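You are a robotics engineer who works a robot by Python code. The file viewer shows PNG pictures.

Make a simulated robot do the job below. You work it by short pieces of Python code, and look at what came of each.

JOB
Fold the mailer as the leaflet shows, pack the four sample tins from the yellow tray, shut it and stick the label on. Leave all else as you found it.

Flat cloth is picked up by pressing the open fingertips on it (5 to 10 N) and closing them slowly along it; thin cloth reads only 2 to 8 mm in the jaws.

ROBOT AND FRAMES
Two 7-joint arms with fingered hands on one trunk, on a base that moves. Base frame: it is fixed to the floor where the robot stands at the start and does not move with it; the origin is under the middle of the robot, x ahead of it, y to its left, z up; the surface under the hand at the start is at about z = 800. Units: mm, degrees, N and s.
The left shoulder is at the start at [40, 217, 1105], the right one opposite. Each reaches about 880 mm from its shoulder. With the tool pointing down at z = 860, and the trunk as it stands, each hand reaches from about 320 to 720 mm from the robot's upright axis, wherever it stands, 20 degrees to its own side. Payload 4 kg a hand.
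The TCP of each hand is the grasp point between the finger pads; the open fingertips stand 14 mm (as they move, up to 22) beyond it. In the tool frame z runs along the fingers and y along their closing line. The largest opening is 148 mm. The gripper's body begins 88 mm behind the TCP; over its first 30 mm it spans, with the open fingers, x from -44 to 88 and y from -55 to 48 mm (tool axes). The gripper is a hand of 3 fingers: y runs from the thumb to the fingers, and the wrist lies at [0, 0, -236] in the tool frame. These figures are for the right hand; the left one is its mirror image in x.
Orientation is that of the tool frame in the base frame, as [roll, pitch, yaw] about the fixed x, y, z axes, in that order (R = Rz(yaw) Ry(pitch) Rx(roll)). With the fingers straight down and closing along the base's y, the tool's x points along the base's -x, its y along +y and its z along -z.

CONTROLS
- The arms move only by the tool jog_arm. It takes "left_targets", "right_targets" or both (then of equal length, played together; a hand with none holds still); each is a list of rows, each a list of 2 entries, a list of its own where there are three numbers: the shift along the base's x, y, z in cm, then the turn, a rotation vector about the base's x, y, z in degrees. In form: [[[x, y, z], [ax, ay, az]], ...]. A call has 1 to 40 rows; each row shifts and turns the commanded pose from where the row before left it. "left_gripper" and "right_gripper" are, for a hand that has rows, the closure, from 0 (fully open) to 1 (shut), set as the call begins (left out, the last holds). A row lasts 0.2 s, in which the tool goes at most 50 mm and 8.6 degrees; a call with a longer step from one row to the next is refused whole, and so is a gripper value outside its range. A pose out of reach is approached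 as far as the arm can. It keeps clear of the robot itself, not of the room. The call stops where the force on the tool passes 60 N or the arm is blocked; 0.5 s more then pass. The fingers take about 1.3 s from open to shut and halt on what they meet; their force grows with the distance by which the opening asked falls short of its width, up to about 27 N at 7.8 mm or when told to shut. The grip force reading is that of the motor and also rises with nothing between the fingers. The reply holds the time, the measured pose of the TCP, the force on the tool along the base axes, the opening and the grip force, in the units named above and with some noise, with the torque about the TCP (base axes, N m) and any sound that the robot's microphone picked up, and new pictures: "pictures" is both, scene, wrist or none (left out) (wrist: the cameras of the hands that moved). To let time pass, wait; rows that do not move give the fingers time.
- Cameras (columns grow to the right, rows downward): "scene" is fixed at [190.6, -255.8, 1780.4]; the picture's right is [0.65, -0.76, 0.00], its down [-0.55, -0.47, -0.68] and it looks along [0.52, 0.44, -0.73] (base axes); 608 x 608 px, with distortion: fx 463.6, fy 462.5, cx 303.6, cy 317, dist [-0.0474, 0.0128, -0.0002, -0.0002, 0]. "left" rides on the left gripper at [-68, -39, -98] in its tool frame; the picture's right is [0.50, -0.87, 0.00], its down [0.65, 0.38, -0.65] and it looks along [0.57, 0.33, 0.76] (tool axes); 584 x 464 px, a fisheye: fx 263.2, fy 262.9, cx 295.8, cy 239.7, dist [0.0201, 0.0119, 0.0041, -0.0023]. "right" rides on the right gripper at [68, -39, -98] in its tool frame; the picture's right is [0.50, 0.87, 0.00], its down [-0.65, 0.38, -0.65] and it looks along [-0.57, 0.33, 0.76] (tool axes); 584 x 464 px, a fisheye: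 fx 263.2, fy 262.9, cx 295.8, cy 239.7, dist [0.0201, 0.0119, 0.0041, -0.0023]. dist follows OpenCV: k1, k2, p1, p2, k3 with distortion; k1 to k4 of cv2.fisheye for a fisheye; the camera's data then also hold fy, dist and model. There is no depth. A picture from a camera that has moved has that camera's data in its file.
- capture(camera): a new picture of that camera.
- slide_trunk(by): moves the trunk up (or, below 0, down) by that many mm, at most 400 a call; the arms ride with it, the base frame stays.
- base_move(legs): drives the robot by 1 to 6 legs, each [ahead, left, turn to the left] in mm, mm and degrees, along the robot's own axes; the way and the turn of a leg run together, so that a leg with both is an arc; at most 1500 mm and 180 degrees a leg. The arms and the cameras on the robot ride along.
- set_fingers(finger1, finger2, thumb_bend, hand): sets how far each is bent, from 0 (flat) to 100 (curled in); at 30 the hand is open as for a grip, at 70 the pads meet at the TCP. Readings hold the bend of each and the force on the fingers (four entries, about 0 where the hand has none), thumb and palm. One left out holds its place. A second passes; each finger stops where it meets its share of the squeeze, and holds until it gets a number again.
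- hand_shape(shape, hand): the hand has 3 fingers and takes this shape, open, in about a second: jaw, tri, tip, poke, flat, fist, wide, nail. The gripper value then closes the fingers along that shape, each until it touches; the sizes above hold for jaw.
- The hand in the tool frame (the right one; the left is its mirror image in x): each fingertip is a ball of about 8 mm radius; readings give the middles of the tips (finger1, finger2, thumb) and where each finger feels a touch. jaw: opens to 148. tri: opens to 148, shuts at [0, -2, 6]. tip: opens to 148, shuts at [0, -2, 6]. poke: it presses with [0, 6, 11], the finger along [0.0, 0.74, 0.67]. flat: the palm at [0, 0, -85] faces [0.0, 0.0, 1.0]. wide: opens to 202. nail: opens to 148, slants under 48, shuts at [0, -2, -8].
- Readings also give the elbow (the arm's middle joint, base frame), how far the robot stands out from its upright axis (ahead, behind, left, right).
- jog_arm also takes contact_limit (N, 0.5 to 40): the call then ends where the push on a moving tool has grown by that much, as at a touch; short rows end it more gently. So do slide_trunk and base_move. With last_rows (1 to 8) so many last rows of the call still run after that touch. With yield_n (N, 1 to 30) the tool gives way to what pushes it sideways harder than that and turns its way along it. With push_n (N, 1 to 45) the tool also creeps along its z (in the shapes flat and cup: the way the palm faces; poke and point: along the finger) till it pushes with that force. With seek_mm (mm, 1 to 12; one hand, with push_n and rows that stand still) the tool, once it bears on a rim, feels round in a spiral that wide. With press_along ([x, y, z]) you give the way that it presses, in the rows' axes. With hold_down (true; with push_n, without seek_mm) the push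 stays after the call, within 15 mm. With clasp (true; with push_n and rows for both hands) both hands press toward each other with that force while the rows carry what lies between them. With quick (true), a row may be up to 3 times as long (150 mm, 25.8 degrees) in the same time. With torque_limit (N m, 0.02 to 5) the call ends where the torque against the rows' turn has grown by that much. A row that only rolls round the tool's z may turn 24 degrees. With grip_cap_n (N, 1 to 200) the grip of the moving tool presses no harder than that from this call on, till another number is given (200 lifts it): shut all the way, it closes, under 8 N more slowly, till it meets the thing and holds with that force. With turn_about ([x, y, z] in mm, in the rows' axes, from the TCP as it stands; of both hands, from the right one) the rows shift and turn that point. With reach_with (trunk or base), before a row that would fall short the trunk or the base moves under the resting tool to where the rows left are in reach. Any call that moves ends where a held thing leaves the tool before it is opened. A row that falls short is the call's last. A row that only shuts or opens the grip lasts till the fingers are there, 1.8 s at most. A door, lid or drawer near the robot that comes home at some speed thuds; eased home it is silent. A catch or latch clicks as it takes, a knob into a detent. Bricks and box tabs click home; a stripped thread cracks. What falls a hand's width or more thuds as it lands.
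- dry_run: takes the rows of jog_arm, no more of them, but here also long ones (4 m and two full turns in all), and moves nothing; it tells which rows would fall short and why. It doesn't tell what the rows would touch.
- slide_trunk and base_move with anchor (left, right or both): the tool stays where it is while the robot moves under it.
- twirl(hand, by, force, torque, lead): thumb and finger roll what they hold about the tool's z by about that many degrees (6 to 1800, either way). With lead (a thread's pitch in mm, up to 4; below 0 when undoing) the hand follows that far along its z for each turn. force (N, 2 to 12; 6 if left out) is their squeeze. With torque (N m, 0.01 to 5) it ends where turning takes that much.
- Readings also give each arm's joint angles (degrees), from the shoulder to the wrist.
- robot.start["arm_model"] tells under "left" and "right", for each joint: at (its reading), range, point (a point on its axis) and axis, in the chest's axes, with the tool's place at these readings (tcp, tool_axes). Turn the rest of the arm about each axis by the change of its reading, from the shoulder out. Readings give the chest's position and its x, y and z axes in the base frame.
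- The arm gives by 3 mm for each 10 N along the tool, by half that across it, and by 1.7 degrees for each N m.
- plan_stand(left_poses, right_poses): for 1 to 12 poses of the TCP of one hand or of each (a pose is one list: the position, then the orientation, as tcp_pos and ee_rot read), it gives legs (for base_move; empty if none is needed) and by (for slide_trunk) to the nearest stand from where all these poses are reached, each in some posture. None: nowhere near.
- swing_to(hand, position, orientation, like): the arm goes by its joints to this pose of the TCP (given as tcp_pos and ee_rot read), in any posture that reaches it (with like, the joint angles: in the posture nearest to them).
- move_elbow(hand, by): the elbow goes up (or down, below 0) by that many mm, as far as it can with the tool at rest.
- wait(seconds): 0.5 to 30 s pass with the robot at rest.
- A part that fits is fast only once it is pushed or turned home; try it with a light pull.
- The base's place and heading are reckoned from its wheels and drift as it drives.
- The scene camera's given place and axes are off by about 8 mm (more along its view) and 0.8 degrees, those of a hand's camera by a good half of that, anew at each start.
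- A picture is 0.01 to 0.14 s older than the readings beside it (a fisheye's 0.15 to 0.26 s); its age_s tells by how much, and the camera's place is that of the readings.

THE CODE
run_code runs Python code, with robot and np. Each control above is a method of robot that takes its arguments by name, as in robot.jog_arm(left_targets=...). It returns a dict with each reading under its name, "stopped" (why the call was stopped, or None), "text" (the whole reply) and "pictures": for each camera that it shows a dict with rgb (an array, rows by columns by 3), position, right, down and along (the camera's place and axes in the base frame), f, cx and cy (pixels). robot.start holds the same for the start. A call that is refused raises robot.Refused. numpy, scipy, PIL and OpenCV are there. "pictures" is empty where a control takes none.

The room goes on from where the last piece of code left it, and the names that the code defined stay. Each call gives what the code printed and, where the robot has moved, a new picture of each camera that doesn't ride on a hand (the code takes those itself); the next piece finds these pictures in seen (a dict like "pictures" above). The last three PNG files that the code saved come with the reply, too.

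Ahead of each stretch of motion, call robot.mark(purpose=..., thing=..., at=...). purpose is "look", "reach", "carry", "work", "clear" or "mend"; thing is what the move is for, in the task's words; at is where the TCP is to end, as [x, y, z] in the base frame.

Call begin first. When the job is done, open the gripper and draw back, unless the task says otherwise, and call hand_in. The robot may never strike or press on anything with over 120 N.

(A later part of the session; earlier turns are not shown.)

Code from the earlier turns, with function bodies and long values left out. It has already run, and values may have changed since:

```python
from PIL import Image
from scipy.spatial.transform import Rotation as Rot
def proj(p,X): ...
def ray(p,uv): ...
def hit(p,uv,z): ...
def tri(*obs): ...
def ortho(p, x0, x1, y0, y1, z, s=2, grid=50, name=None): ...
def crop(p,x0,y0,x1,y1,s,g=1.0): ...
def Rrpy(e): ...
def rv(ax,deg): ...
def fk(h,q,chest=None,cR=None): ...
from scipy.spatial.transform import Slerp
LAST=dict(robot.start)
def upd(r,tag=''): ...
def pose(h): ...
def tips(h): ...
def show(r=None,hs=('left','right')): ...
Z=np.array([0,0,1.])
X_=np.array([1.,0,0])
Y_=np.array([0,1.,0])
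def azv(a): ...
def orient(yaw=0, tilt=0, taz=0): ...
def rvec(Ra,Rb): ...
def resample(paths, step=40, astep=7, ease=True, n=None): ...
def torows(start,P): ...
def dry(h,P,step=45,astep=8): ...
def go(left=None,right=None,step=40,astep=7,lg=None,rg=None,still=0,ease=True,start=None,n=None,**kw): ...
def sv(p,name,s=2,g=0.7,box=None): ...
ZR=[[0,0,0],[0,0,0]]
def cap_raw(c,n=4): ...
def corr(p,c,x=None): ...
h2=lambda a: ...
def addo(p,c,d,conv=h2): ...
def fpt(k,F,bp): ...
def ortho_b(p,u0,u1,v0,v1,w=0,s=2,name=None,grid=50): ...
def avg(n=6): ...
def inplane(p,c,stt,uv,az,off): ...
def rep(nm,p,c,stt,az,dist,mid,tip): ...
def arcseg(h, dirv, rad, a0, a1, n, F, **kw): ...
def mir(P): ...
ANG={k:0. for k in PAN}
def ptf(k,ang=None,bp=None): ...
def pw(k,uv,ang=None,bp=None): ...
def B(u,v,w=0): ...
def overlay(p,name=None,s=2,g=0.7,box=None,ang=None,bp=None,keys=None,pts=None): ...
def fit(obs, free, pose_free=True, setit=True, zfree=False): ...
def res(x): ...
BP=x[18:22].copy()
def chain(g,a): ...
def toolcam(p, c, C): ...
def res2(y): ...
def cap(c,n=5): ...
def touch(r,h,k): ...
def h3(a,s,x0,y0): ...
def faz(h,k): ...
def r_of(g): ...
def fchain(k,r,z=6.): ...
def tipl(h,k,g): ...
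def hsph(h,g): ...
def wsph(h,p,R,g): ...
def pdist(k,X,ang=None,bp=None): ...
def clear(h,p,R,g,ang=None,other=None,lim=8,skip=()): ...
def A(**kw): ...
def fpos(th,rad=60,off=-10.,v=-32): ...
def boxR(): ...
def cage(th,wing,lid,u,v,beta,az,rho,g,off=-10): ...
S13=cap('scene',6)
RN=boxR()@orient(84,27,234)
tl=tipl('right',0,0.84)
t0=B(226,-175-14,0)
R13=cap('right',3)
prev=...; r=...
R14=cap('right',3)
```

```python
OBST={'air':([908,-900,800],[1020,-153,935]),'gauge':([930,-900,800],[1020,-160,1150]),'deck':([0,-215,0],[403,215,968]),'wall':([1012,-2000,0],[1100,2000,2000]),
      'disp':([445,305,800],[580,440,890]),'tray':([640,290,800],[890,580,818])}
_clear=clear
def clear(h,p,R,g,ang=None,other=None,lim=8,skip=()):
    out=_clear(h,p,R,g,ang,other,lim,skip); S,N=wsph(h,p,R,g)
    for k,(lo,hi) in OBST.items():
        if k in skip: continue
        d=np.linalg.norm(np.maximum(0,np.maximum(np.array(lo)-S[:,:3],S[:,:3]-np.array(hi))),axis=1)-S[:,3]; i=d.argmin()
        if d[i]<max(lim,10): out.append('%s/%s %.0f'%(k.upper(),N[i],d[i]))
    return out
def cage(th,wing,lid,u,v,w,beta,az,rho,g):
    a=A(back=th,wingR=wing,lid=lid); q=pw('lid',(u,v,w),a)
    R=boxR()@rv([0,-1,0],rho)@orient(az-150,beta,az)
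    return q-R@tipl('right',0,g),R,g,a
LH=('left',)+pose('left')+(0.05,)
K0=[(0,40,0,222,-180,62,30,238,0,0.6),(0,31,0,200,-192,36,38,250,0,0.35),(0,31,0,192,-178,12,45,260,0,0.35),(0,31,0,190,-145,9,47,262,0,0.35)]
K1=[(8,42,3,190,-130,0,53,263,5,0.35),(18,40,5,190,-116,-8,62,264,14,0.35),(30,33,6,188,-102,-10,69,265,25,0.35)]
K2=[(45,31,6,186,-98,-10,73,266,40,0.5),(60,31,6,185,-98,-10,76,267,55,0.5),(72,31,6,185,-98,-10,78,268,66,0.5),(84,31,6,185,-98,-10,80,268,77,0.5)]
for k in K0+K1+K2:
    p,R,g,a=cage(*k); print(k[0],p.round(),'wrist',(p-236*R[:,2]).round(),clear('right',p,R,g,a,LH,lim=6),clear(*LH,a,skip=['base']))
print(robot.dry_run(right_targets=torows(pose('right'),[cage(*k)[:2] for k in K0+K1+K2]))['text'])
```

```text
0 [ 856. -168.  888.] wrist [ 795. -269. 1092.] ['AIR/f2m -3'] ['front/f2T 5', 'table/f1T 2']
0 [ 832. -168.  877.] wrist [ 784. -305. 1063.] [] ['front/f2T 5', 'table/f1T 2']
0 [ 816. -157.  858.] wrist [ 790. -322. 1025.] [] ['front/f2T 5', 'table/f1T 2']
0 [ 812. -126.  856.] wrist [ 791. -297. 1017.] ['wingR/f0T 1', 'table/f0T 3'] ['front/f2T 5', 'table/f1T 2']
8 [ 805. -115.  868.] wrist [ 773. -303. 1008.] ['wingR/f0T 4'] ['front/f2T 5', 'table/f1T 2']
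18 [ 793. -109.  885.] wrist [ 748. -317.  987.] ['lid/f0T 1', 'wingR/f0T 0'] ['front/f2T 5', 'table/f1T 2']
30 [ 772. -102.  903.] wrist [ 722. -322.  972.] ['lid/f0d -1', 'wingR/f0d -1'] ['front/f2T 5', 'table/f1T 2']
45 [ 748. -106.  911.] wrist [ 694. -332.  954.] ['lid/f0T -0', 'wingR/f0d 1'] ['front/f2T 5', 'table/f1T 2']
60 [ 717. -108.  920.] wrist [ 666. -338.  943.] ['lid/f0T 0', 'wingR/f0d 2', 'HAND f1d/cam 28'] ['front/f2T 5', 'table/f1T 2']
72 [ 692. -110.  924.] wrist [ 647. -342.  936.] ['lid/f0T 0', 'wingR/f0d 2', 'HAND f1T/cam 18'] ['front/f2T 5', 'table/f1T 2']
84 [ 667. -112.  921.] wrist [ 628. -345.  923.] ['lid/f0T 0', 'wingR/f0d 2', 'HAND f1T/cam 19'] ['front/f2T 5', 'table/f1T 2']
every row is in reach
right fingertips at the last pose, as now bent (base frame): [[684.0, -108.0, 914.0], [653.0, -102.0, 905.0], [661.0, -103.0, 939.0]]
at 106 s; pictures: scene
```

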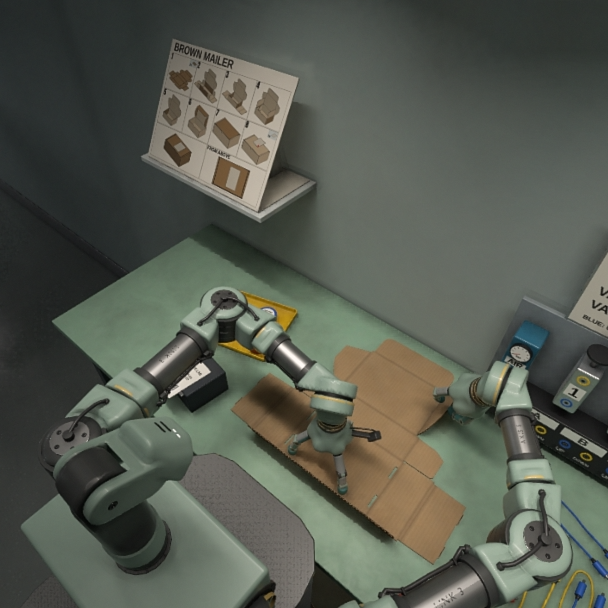

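```python
robot.mark(purpose='reach',thing='underside of the lid',at=cage(*K0[-1])[0].round().tolist())
r=go(right=[cage(0,40,0,215,-156,70,28,238,0,0.84)[:2],cage(0,35,0,198,-176,64,32,245,0,0.7)[:2]],step=18,ease=False); show(r,['right'])
r=go(right=[cage(*k)[:2] for k in K0[1:3]],rg=0.35,step=15,astep=4); show(r,['right'])
ANG['wingR']=31; R15=cap('right',3); overlay(R15,'r.png')
```

```text
stopped: None | clock 107.1
right p [824.1, -167.3, 887.7] rot [-162.4, 27.7, -79.7] F [0.7, -0.3, 0.7] T [-0.02, -0.01, 0.0] w 23.3 gf 0.1 ff [0.0, 0.1, 0.0, 0.0, 0.0, 0.0]
   tips [[818.4, -179.5, 872.3], [813.6, -149.6, 887.7], [844.8, -163.5, 887.4]] q [83.4, 37.6, -80.3, 73.1, -101.3, 78.3, 3.7] bend [64.0, 64.0, 64.0]
   > left_still pressing with: 36
   > left_touch: [[-73.6, 41.7, 12.7], [73.3, 40.5, 13.3], [0.1, -83.8, 12.0]]
   > right joints allow a turn about the tool's z of: [170.0, -170.0]
stopped: None | clock 108.7
right p [817.2, -157.6, 856.0] rot [-153.9, 37.8, -60.6] F [-0.2, -0.2, 0.3] T [-0.01, -0.01, 0.01] w 96.1 gf 0.0 ff [0.1, 0.1, 0.1, 0.1, 0.0, 0.1]
   tips [[811.1, -193.4, 811.9], [773.7, -126.1, 871.4], [868.7, -141.6, 871.0]] q [74.8, 36.4, -73.8, 62.8, -87.4, 79.4, -26.4] bend [44.0, 44.0, 45.0]
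   > left_still pressing with: 36
   > left_touch: [[-73.3, 41.0, 13.5], [72.6, 42.3, 12.5], [-0.1, -84.1, 13.0]]
   > right joints allow a turn about the tool's z of: [200.0, -140.0]
at 109 s; pictures: scene, r.png
```

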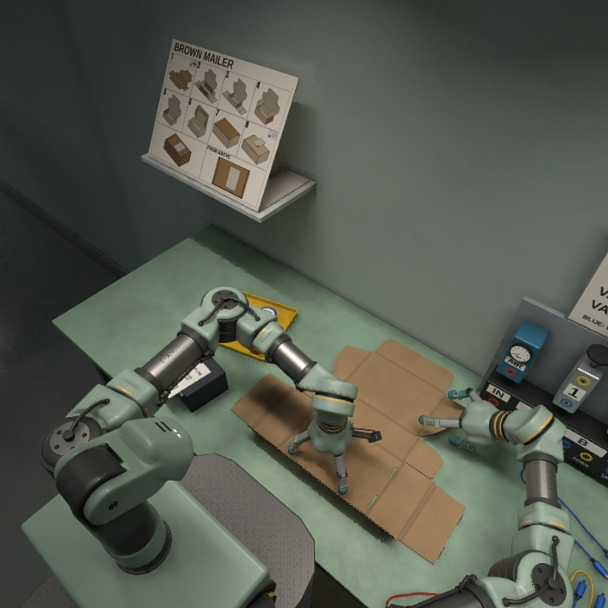

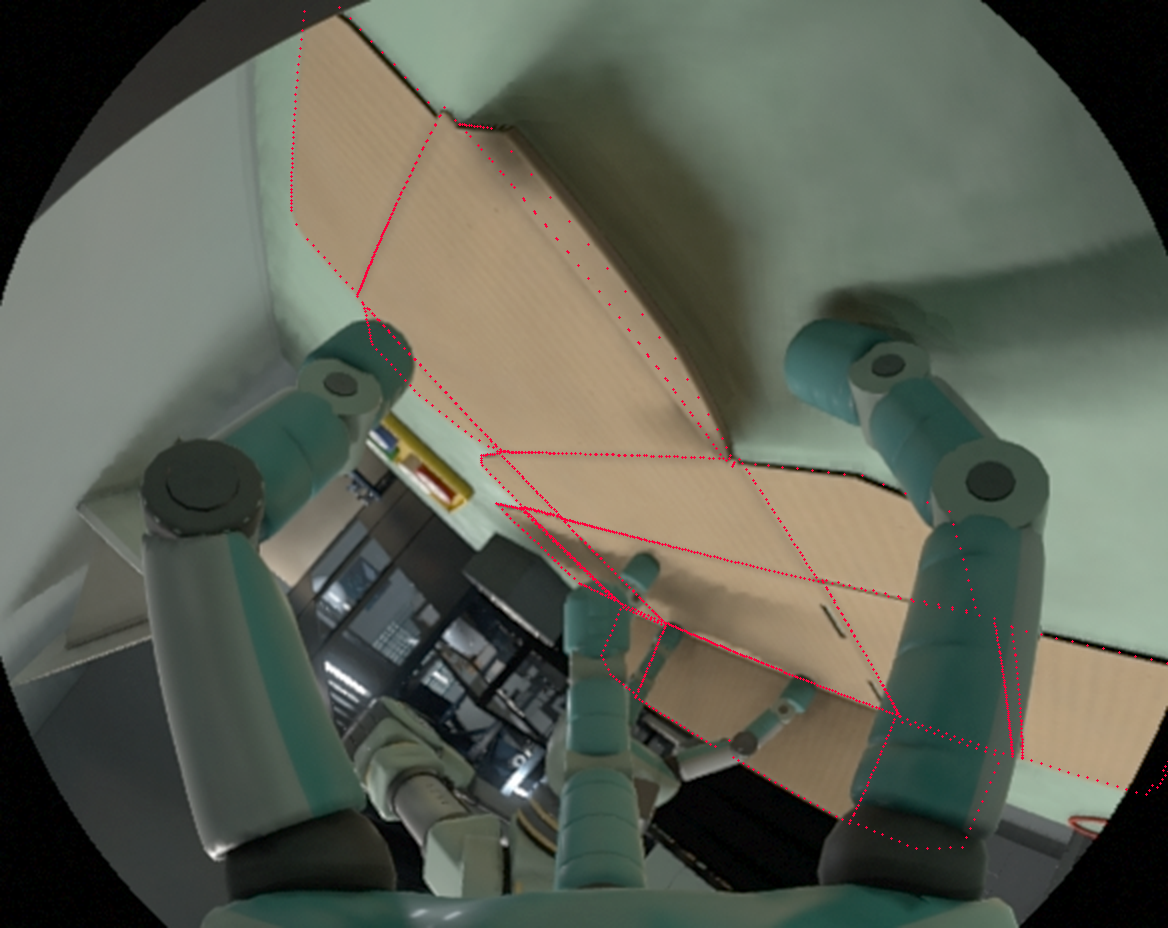

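```python
robot.mark(purpose='work',thing='fold the back wall up, by the lid',at=cage(*K2[-1])[0].round().tolist())
Kb=[(0,25,0,194,-165,9.5,47,261,0,0.35),(0,31,0,193,-145,9,49,262,0,0.35)]+K1
r=go(right=[cage(*k)[:2] for k in Kb],step=12,astep=4); show(r); touch(r,'right',0)
ANG.update(wingR=27,back=28,lid=5); R16=cap('right',3); S16=cap('scene',3); overlay(R16,'r.png'); overlay(S16,'s.png',3,0.8,(220,270,540,570))
```

```text
stopped: None | clock 111.9
left p [591.7, -0.2, 815.4] rot [-179.9, 0.2, 150.3] F [0.1, 3.7, 34.2] T [0.16, 0.22, 0.32] w 140.1 gf 0.0 ff [9.9, 13.3, 0.0, 0.0, 11.8, 0.1]
   tips [[670.7, -0.4, 809.6], [552.5, 67.6, 810.4], [552.3, -68.8, 809.5]] q [88.5, 14.1, -97.7, 108.3, -124.6, 99.3, -55.8] bend [32.0, 32.0, 32.0]
right p [770.8, -101.7, 904.0] rot [-110.1, 32.0, -23.7] F [-0.1, -0.5, 0.1] T [0.01, 0.0, -0.02] w 95.0 gf 0.1 ff [0.0, 0.0, 0.1, 0.0, 0.1, 0.0]
   tips [[792.3, -115.2, 855.8], [718.2, -82.9, 905.4], [805.0, -89.4, 946.5]] q [55.0, 41.4, -53.1, 82.3, -71.8, 61.0, -48.7] bend [45.0, 44.0, 45.0]
   > left_still pressing with: 36
   > left_touch: [[-71.8, 42.8, 13.0], [73.0, 42.7, 12.4], [0.3, -83.8, 12.8]]
   > right joints allow a turn about the tool's z of: [280.0, -120.0]
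at 112 s; pictures: scene, r.png, s.png
```

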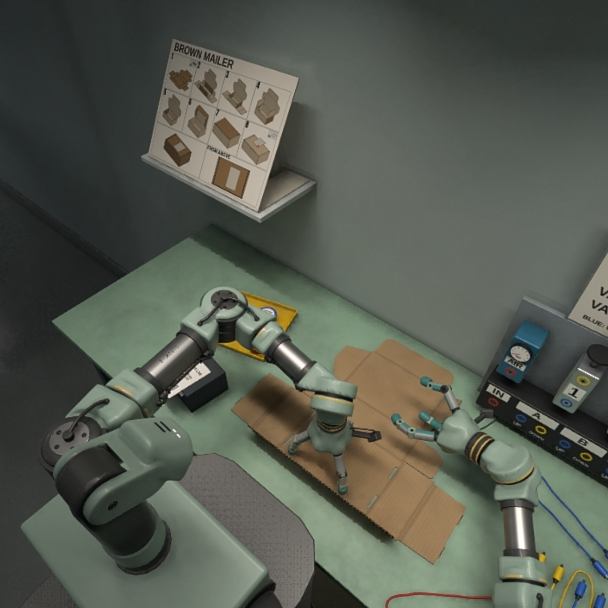

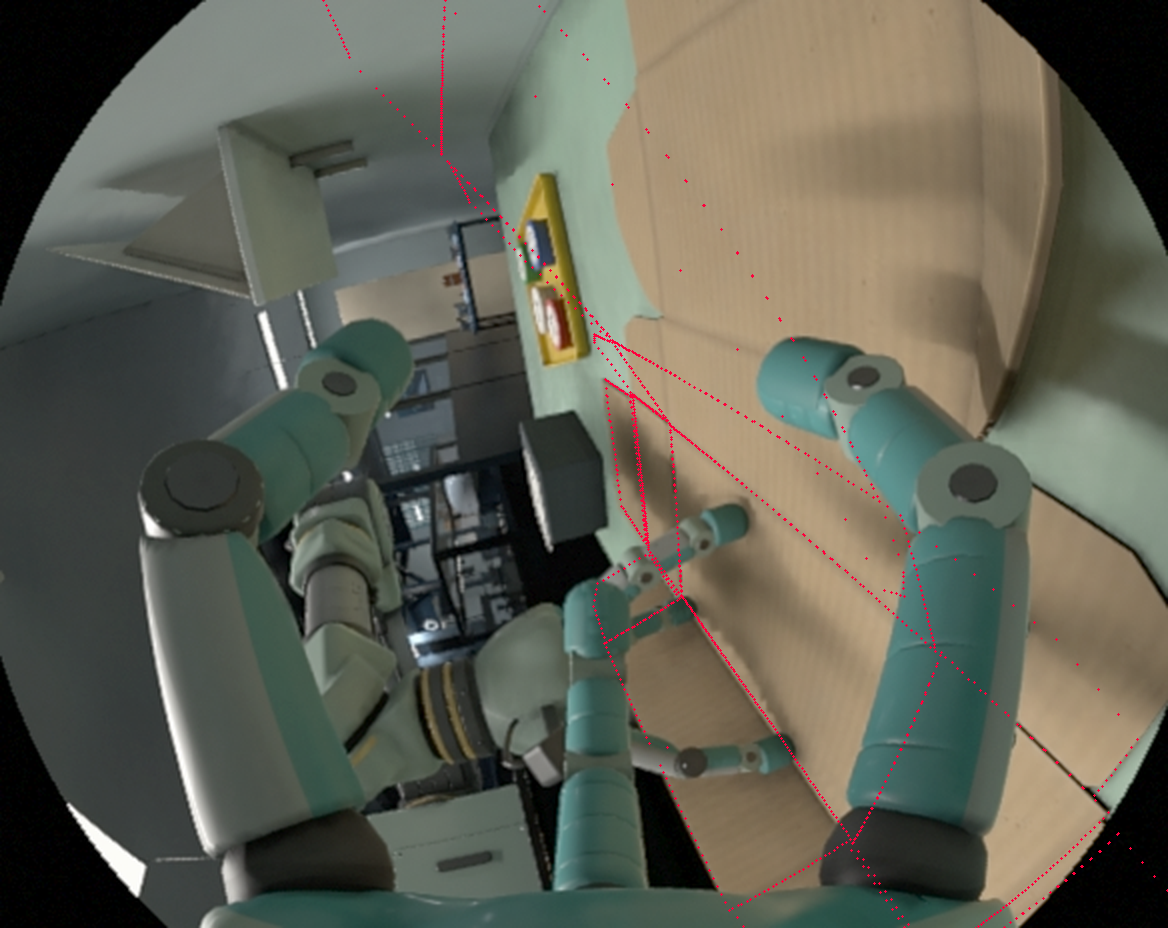

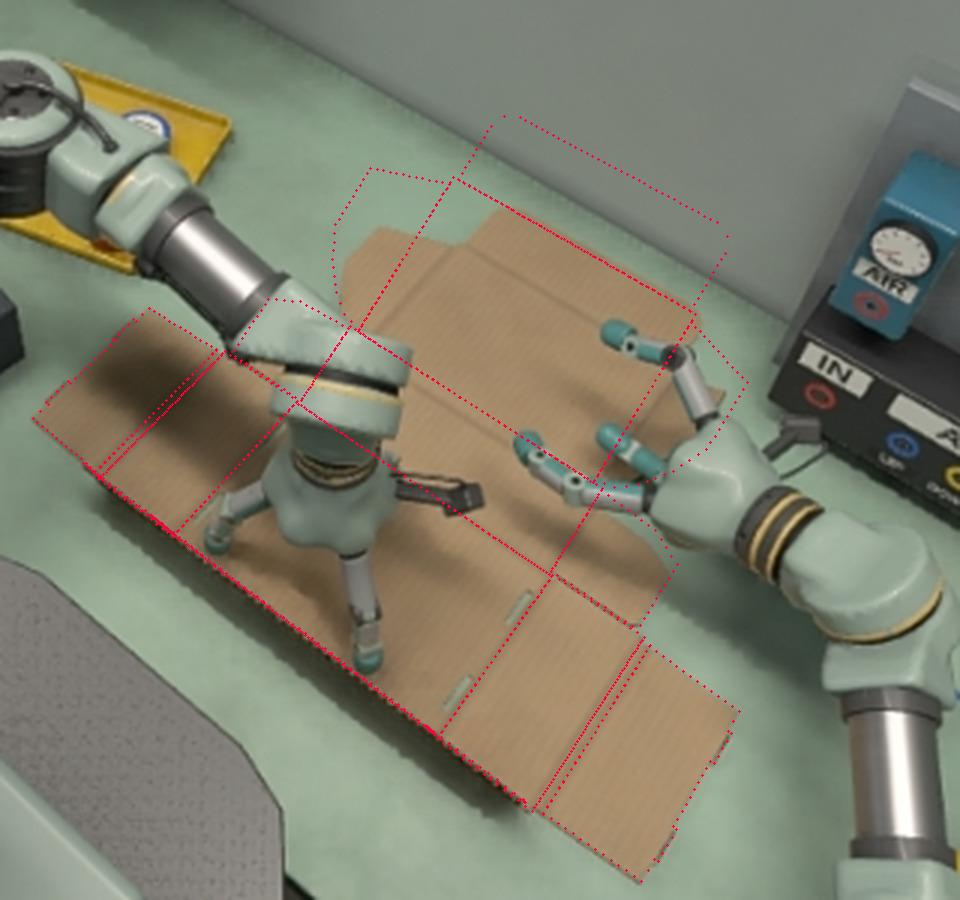

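```python
ANG.update(back=0,lid=0,wingR=38)
fit([(R16,'wingR',(216,-175),h2((1046,172))),(R16,'wingR',(272,-175),h2((1040,55))),(S16,'wingR',(272,-175),h3((726,389),3,220,270)),(R16,'base',(153.2,-112.1),h2((982,438))),(R16,'earBR',(133.5,-190),h2((1135,553))),(R16,'base',(153.2,112.1),h2((660,317))),(S16,'inR',(70.2,-275),h3((737,712),3,220,270)),(S16,'inL',(-70.2,275),h3((33,419),3,220,270))],['wingR'])
overlay(R16,'r.png')
def frame(zdir,fdir,h='right',k=0):
    # tool z along zdir, finger k lying toward fdir
    z=np.array(zdir,float); z/=np.linalg.norm(z); f=np.array(fdir,float); f-=z*(f@z); f/=np.linalg.norm(f)
    return np.array([f,np.cross(z,f),z]).T@rv(Z,-faz(h,k))
def pinch(th,wing,lid,u,L,mis,inpl,g,back=0):
    a=A(back=th,wingR=wing,lid=lid); Rw,_=ptf('wingR',a); q=pw('wingR',(u,-109.5-L,-1),a)
    R=Rw@rv(Z,-inpl)@rv(X_,mis)@frame(Y_,-Z)
    return q-R[:,2]*(6+back),R,g,a
KP=[(0,40,0,215,38,0,12,0.6,50),(0,40,0,215,38,0,12,0.6),(0,40,0,215,38,0,12,0.97),(20,40,3,215,38,5,10,0.97),(45,40,3,215,38,12,5,0.97),(65,40,3,215,38,18,0,0.97),(82,40,3,215,38,22,-3,0.97),(105,38,4,215,38,26,-8,0.97),(122,36,4,215,38,28,-13,0.97),(136,35,4,215,38,28,-18,0.97)]
for k in KP:
    p,R,g,a=pinch(*k); print(k[0],p.round(),'wrist',(p-236*R[:,2]).round(),clear('right',p,R,g,a,LH if k[0]<90 else None,lim=8),clear(*LH,a,skip=['base','front'],lim=2) if k[0]<90 else '')
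print(robot.dry_run(right_targets=torows(pose('right'),[pinch(*k)[:2] for k in KP]))['text'])
```

```text
BP [614.39 -10.82   1.35 802.  ] {'wingR': np.float64(621.6)} res [20.   2.2 33.  12.8 41.1  0.1  2.6  2.9]
0 [ 822. -187.  861.] wrist [ 777. -365. 1009.] [] []
0 [ 831. -149.  829.] wrist [ 787. -327.  978.] ['table/f0T -11', 'AIR/cam 7'] []
0 [ 831. -149.  829.] wrist [ 787. -327.  978.] ['wingR/f2T -4', 'table/f0m 2', 'AIR/cam 7'] []
20 [ 812. -150.  877.] wrist [ 727. -343.  984.] ['wingR/f1T -4'] []
45 [ 769. -152.  920.] wrist [ 679. -362.  979.] ['wingR/f2T -4'] []
65 [ 725. -153.  939.] wrist [ 648. -374.  973.] ['wingR/f2m -5'] []
82 [ 684. -154.  943.] wrist [ 618. -380.  961.] ['wingR/f2m -7'] []
105 [ 630. -156.  928.] wrist [ 581. -387.  941.] ['wingR/f2m -9'] 
122 [ 597. -158.  906.] wrist [ 551. -388.  926.] ['wingR/f2m -10'] 
136 [ 575. -159.  880.] wrist [ 516. -386.  904.] ['wingR/f2m -10'] 
every row is in reach
right fingertips at the last pose, as now bent (base frame): [[619.0, -160.0, 914.0], [587.0, -161.0, 825.0], [527.0, -138.0, 897.0]]
at 112 s; pictures: scene, r.png
```

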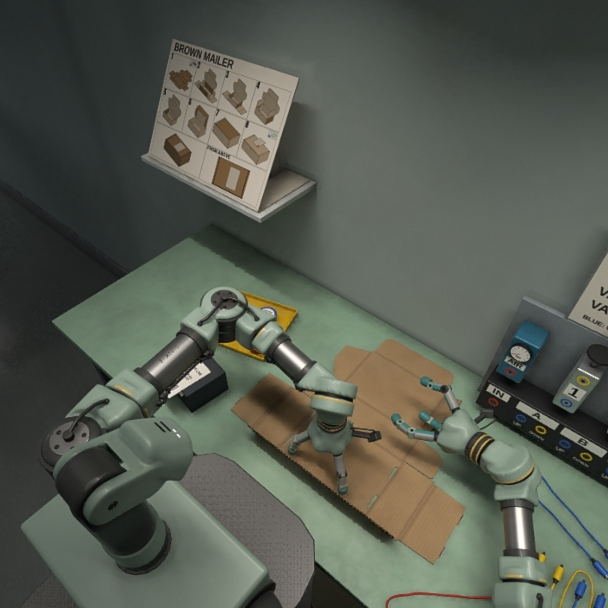

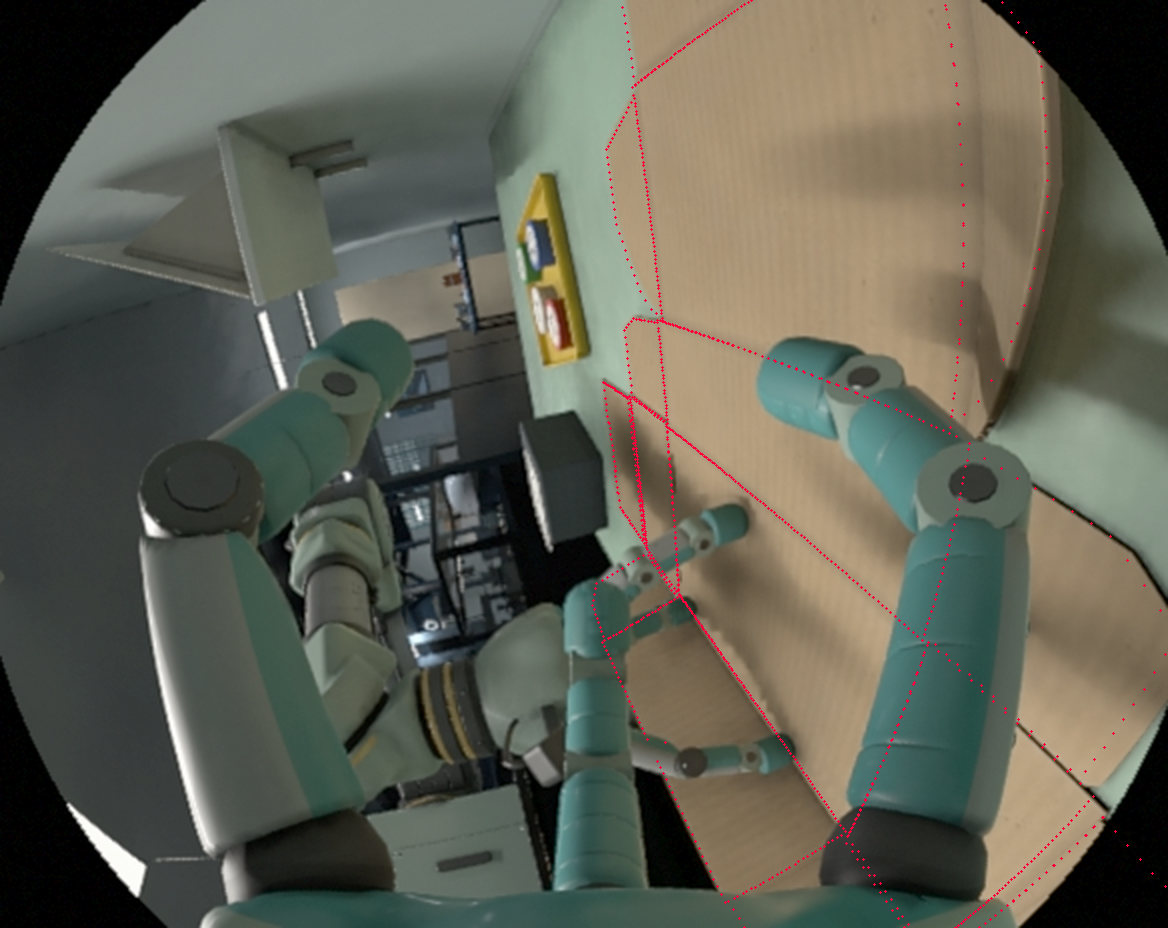

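```python
BP[:3]=[616.07,-16.84,0.8]; ANG['wingR']=40
R16=cap('right',8); S16=cap('scene',8)
a=overlay(R16,None,4,0.7,(440,0,584,250)); b=crop(R16,440,0,584,250,4,0.7); Image.fromarray(np.hstack([a,b])).save('r.png')
a=overlay(S16,None,7,0.8,(390,370,490,460)); b=crop(S16,390,370,490,460,7,0.8); Image.fromarray(np.hstack([a,b])).save('s.png')
for w in(20,30,40,50,60): print(w,proj(R16,pw('wingR',[(216,-175),(272,-175),(190,-161)],A(wingR=w))).ravel(),proj(S16,pw('wingR',(272,-175),A(wingR=w))))
```

```text
20 [610.75 109.66 591.58 -66.68 568.12 178.93] [466.12 409.43]
30 [587.89 104.3  564.61 -79.4  551.09 178.23] [465.43 406.01]
40 [556.68  98.74 530.32 -87.99 530.05 176.34] [463.94 402.39]
50 [519.16  94.16 491.46 -90.23 506.26 173.47] [461.71 398.69]
60 [479.49  91.53 452.39 -85.4  481.57 169.93] [458.8  395.05]
at 112 s; pictures: r.png, s.png
```

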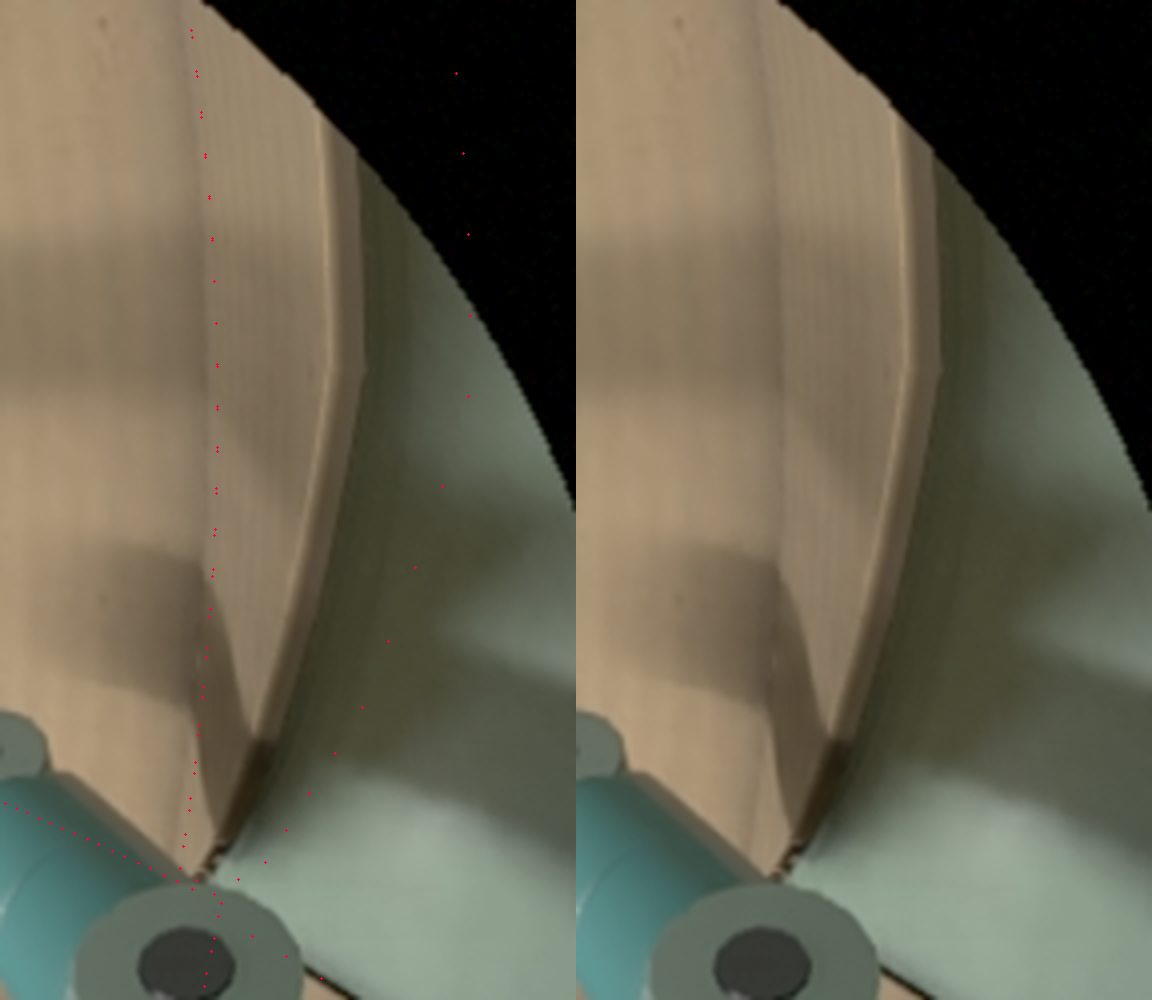

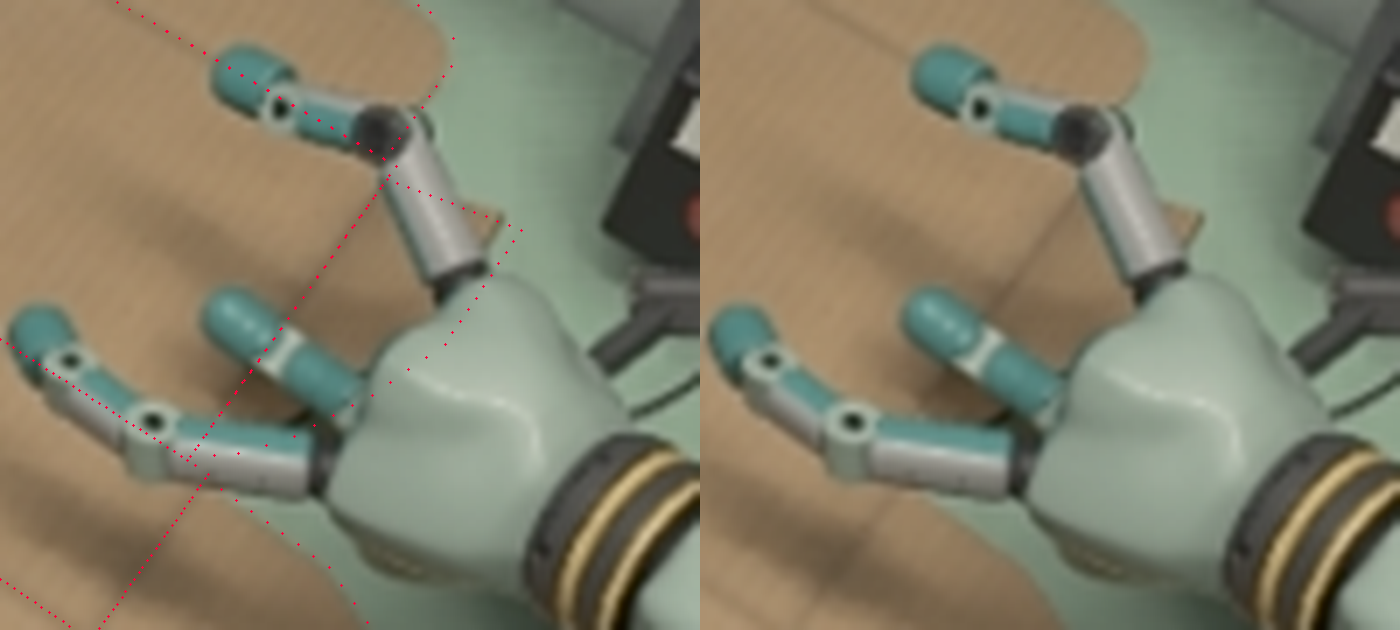

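```python
ANG['wingR']=49
KP=[(0,49,0,216,46,0,15,0.97),(10,48,2,216,46,2,14,0.97),(20,47,3,216,46,4,13,0.97),(32,46,3,216,46,6,11,0.97),(45,45,3,216,46,8,9,0.97),(58,43,3,216,46,10,6,0.97),(70,42,3,216,46,12,3,0.97),(82,40,3,216,46,14,0,0.97),(95,38,4,216,46,16,-4,0.97),(108,36,4,216,46,18,-9,0.97),(122,34,4,216,46,20,-14,0.97),(136,32,4,216,46,20,-20,0.97)]
for k in KP:
    p,R,g,a=pinch(*k); print(k[0],p.round(),'wrist',(p-236*R[:,2]).round(),clear('right',p,R,g,a,LH if k[0]<90 else None,lim=8))
p0,R0_=pose('right'); pa,Ra,_,_=pinch(0,49,0,216,46,0,15,0.68,45); pb,Rb,_,_=pinch(0,49,0,216,46,0,15,0.68,0)
sl=Slerp([0,1],Rot.from_matrix([R0_,Ra]))
W=[(p0+[12,-45,2],sl(0.35).as_matrix()),(pa+[-8,-2,14],sl(0.8).as_matrix()),(pa,Ra),((pa+pb)/2,Ra),(pb,Rb)]
for (p,R),g in zip(W,(0.5,0.68,0.68,0.68,0.68)): print(p.round(),clear('right',p,R,g))
```

```text
0 [ 833. -158.  840.] wrist [ 774. -308. 1012.] ['wingR/f1T -4']
10 [ 822. -159.  865.] wrist [ 734. -320. 1014.] ['wingR/f2T -4']
20 [ 809. -160.  887.] wrist [ 701. -330. 1010.] ['wingR/f2T -4']
32 [ 789. -161.  908.] wrist [ 670. -341. 1004.] ['wingR/f1T -4']
45 [ 764. -162.  927.] wrist [ 638. -350.  993.] ['wingR/f1T -4']
58 [ 735. -164.  939.] wrist [ 615. -363.  979.] ['wingR/f1T -4']
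70 [ 707. -165.  944.] wrist [ 593. -371.  967.] ['wingR/f1T -4']
82 [ 679. -167.  944.] wrist [ 578. -380.  953.] ['wingR/f2T -4']
95 [ 647. -168.  937.] wrist [ 561. -388.  939.] ['wingR/f2d -4']
108 [ 620. -170.  924.] wrist [ 544. -393.  930.] ['wingR/f2m -5']
122 [ 593. -171.  904.] wrist [ 522. -396.  916.] ['wingR/f2m -6']
136 [ 572. -172.  879.] wrist [ 490. -393.  895.] ['wingR/f2m -6']
[ 783. -147.  906.] []
[ 813. -189.  887.] []
[ 821. -187.  873.] []
[ 827. -172.  857.] []
[ 833. -158.  840.] ['wingR/f1T 7', 'table/f0T 7']
at 112 s; pictures: none, as the robot has not moved
```

```python
robot.mark(purpose='mend',thing="pinch the lid's right flap as a handle",at=pb.round().tolist())
r=go(right=W,rg=0.68,step=18,astep=6); show(r,['right'])
R17=cap('right',3); overlay(R17,'r.png')
if max(LAST['right_finger forces'])<1:
    r=upd(robot.jog_arm(right_targets=[ZR],right_gripper=1.0,grip_cap_n=8)); show(r,['right'])
    R17=cap('right',3); overlay(R17,'r2.png')
```

```text
stopped: None | clock 114.6
right p [833.5, -158.0, 838.7] rot [-145.4, 28.2, -55.7] F [0.2, 0.1, 0.1] T [0.0, 0.01, -0.01] w 47.6 gf 0.0 ff [0.0, 0.1, 0.0, 0.1, 0.1, 0.0]
   tips [[834.5, -177.8, 813.5], [808.8, -137.5, 838.9], [860.5, -146.9, 850.0]] q [71.7, 37.5, -71.8, 68.5, -93.8, 69.3, -24.4] bend [57.0, 58.0, 57.0]
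   > left_still pressing with: 36
   > left_touch: [[-72.0, 43.0, 12.2], [73.1, 42.6, 12.0], [-0.5, -84.1, 13.0]]
   > right joints allow a turn about the tool's z of: [200.0, -140.0]
stopped: None | clock 117.0
right p [833.7, -158.5, 839.2] rot [-145.4, 28.4, -55.7] F [1.8, -0.5, -0.1] T [0.04, -0.01, -0.01] w 1.4 gf 5.5 ff [4.3, 0.1, 0.1, 0.0, 4.7, 0.0]
   tips [[835.2, -163.5, 827.2], [828.8, -150.4, 836.6], [841.2, -152.7, 838.6]] q [71.7, 37.6, -71.8, 68.5, -93.8, 69.3, -24.5] bend [68.0, 70.0, 70.0]
   > left_mean force: [-0.35, 2.53, 35.24]
   > left_still pressing with: 36
   > left_touch: [[-72.9, 42.8, 12.9], [72.8, 42.5, 11.9], [0.2, -85.4, 13.3]]
   > right_mean force: [-0.07, 0.12, 0.03]
   > right_touch: [[5.0, 2.2, 5.5], -, [0.8, -3.3, 5.5]]
   > right joints allow a turn about the tool's z of: [200.0, -140.0]
at 117 s; pictures: scene, r.png, r2.png
```

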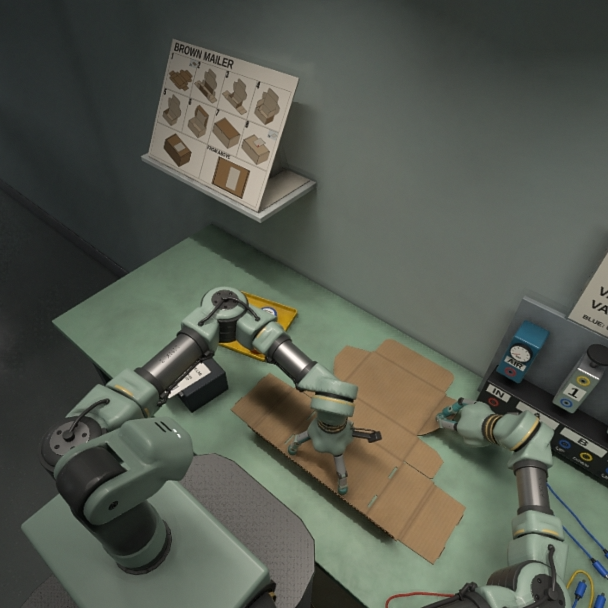

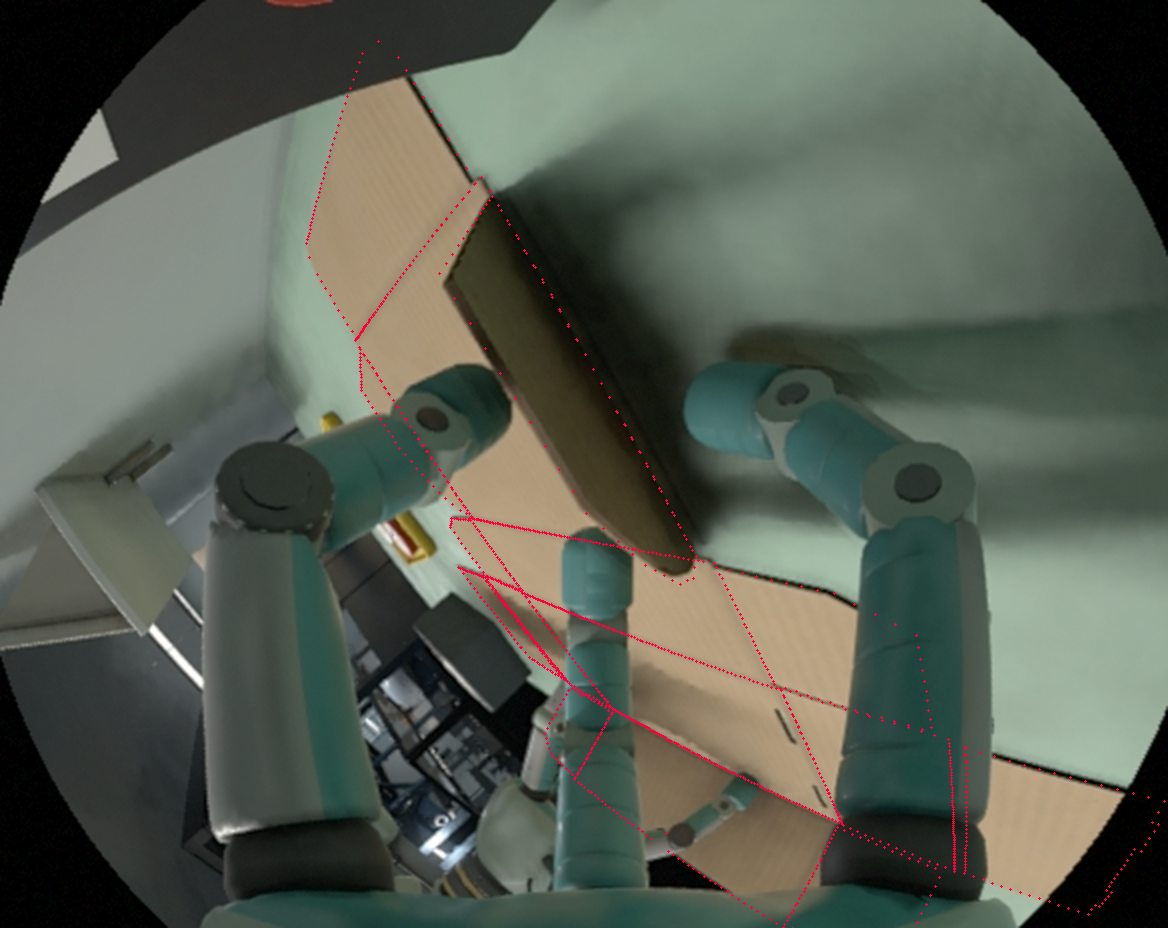

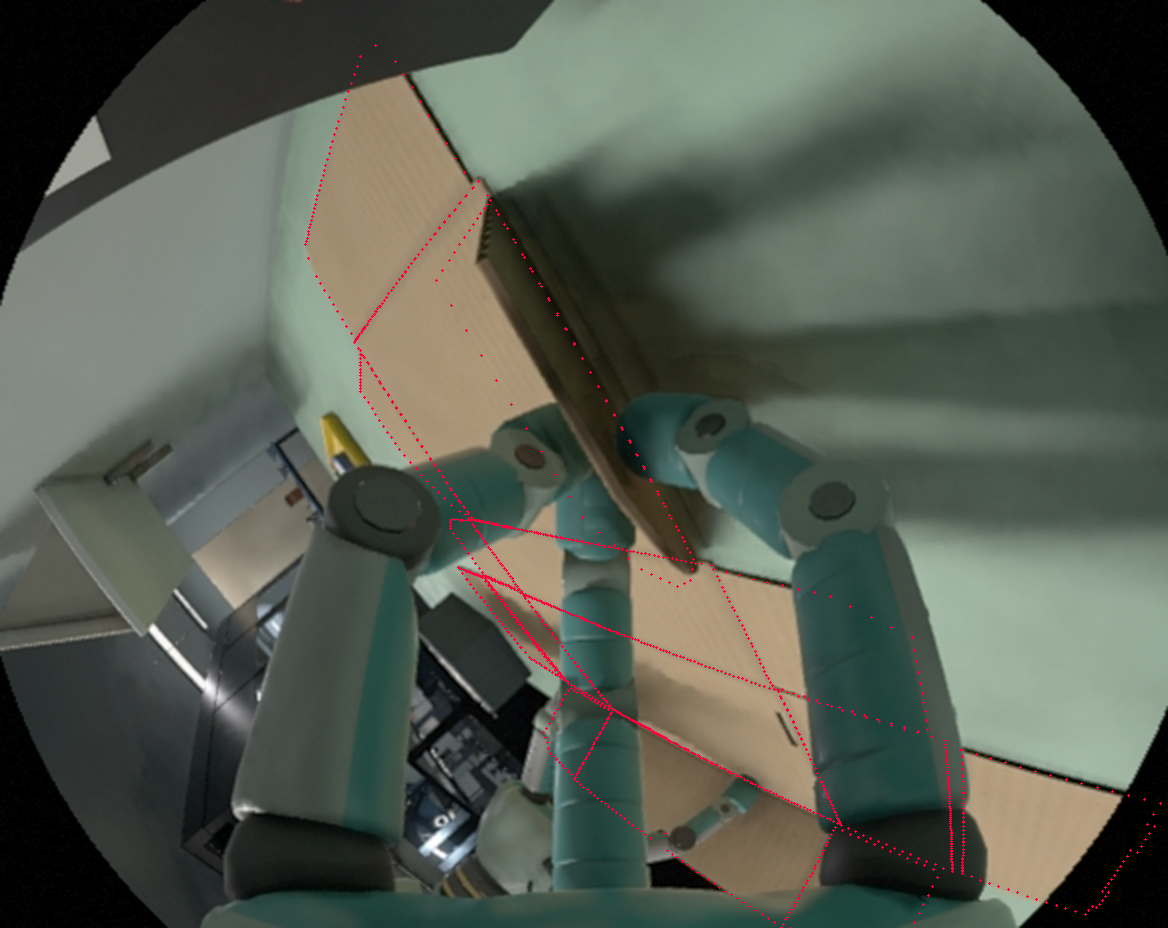

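```python
KP=[(0,46,0,217,46,-3,15,0.97),(10,46,2,217,46,0,14,0.97),(20,46,3,217,46,3,13,0.97),(32,45,3,217,46,6,11,0.97)]+[(k[0],k[1],k[2],217)+k[4:] for k in KP[4:]]
robot.mark(purpose='work',thing='fold the back wall up, by the lid',at=pinch(*KP[7])[0].round().tolist())
print(pinch(*KP[0])[0],pose('right')[0])
r=go(right=[pinch(*k)[:2] for k in KP[1:4]],step=14,astep=5,grip_cap_n=10,rg=1.0); show(r)
ANG.update(back=32,wingR=45,lid=3); R18=cap('right',3); S18=cap('scene',3); overlay(R18,'r.png'); overlay(S18,'s.png',3,0.8,(220,270,540,570))
```

```text
[ 833.54 -159.79  838.78] [ 833.7 -158.5  839.2]
stopped: None | clock 119.2
left p [591.2, -0.9, 815.4] rot [179.9, 0.2, 150.1] F [-1.3, 1.7, 34.9] T [0.26, 0.12, 0.23] w 139.8 gf 0.1 ff [11.1, 13.5, 0.0, 0.0, 10.4, 0.0]
   tips [[670.2, -1.3, 809.7], [552.1, 68.4, 808.7], [551.9, -68.9, 810.4]] q [88.5, 14.0, -97.8, 108.4, -124.7, 99.4, -55.7] bend [32.0, 32.0, 32.0]
right p [789.9, -160.0, 907.4] rot [-114.1, 11.5, -38.5] F [1.4, 2.9, -2.2] T [-0.01, -0.05, 0.01] w 1.4 gf 10.5 ff [9.7, 0.0, 0.0, 0.0, 11.8, 0.0]
   tips [[797.5, -162.1, 898.5], [786.2, -153.0, 903.2], [795.3, -153.7, 910.9]] q [56.3, 51.9, -57.5, 97.0, -90.1, 41.2, -31.1] bend [69.0, 71.0, 70.0]
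   > left_still pressing with: 36
   > left_touch: [[-73.1, 42.1, 13.2], [73.9, 41.3, 11.4], [1.2, -84.1, 12.3]]
   > right_touch: [[5.3, 2.9, 6.1], -, [0.8, -2.0, 4.4]]
   > right joints allow a turn about the tool's z of: [200.0, -140.0]
at 119 s; pictures: scene, r.png, s.png
```

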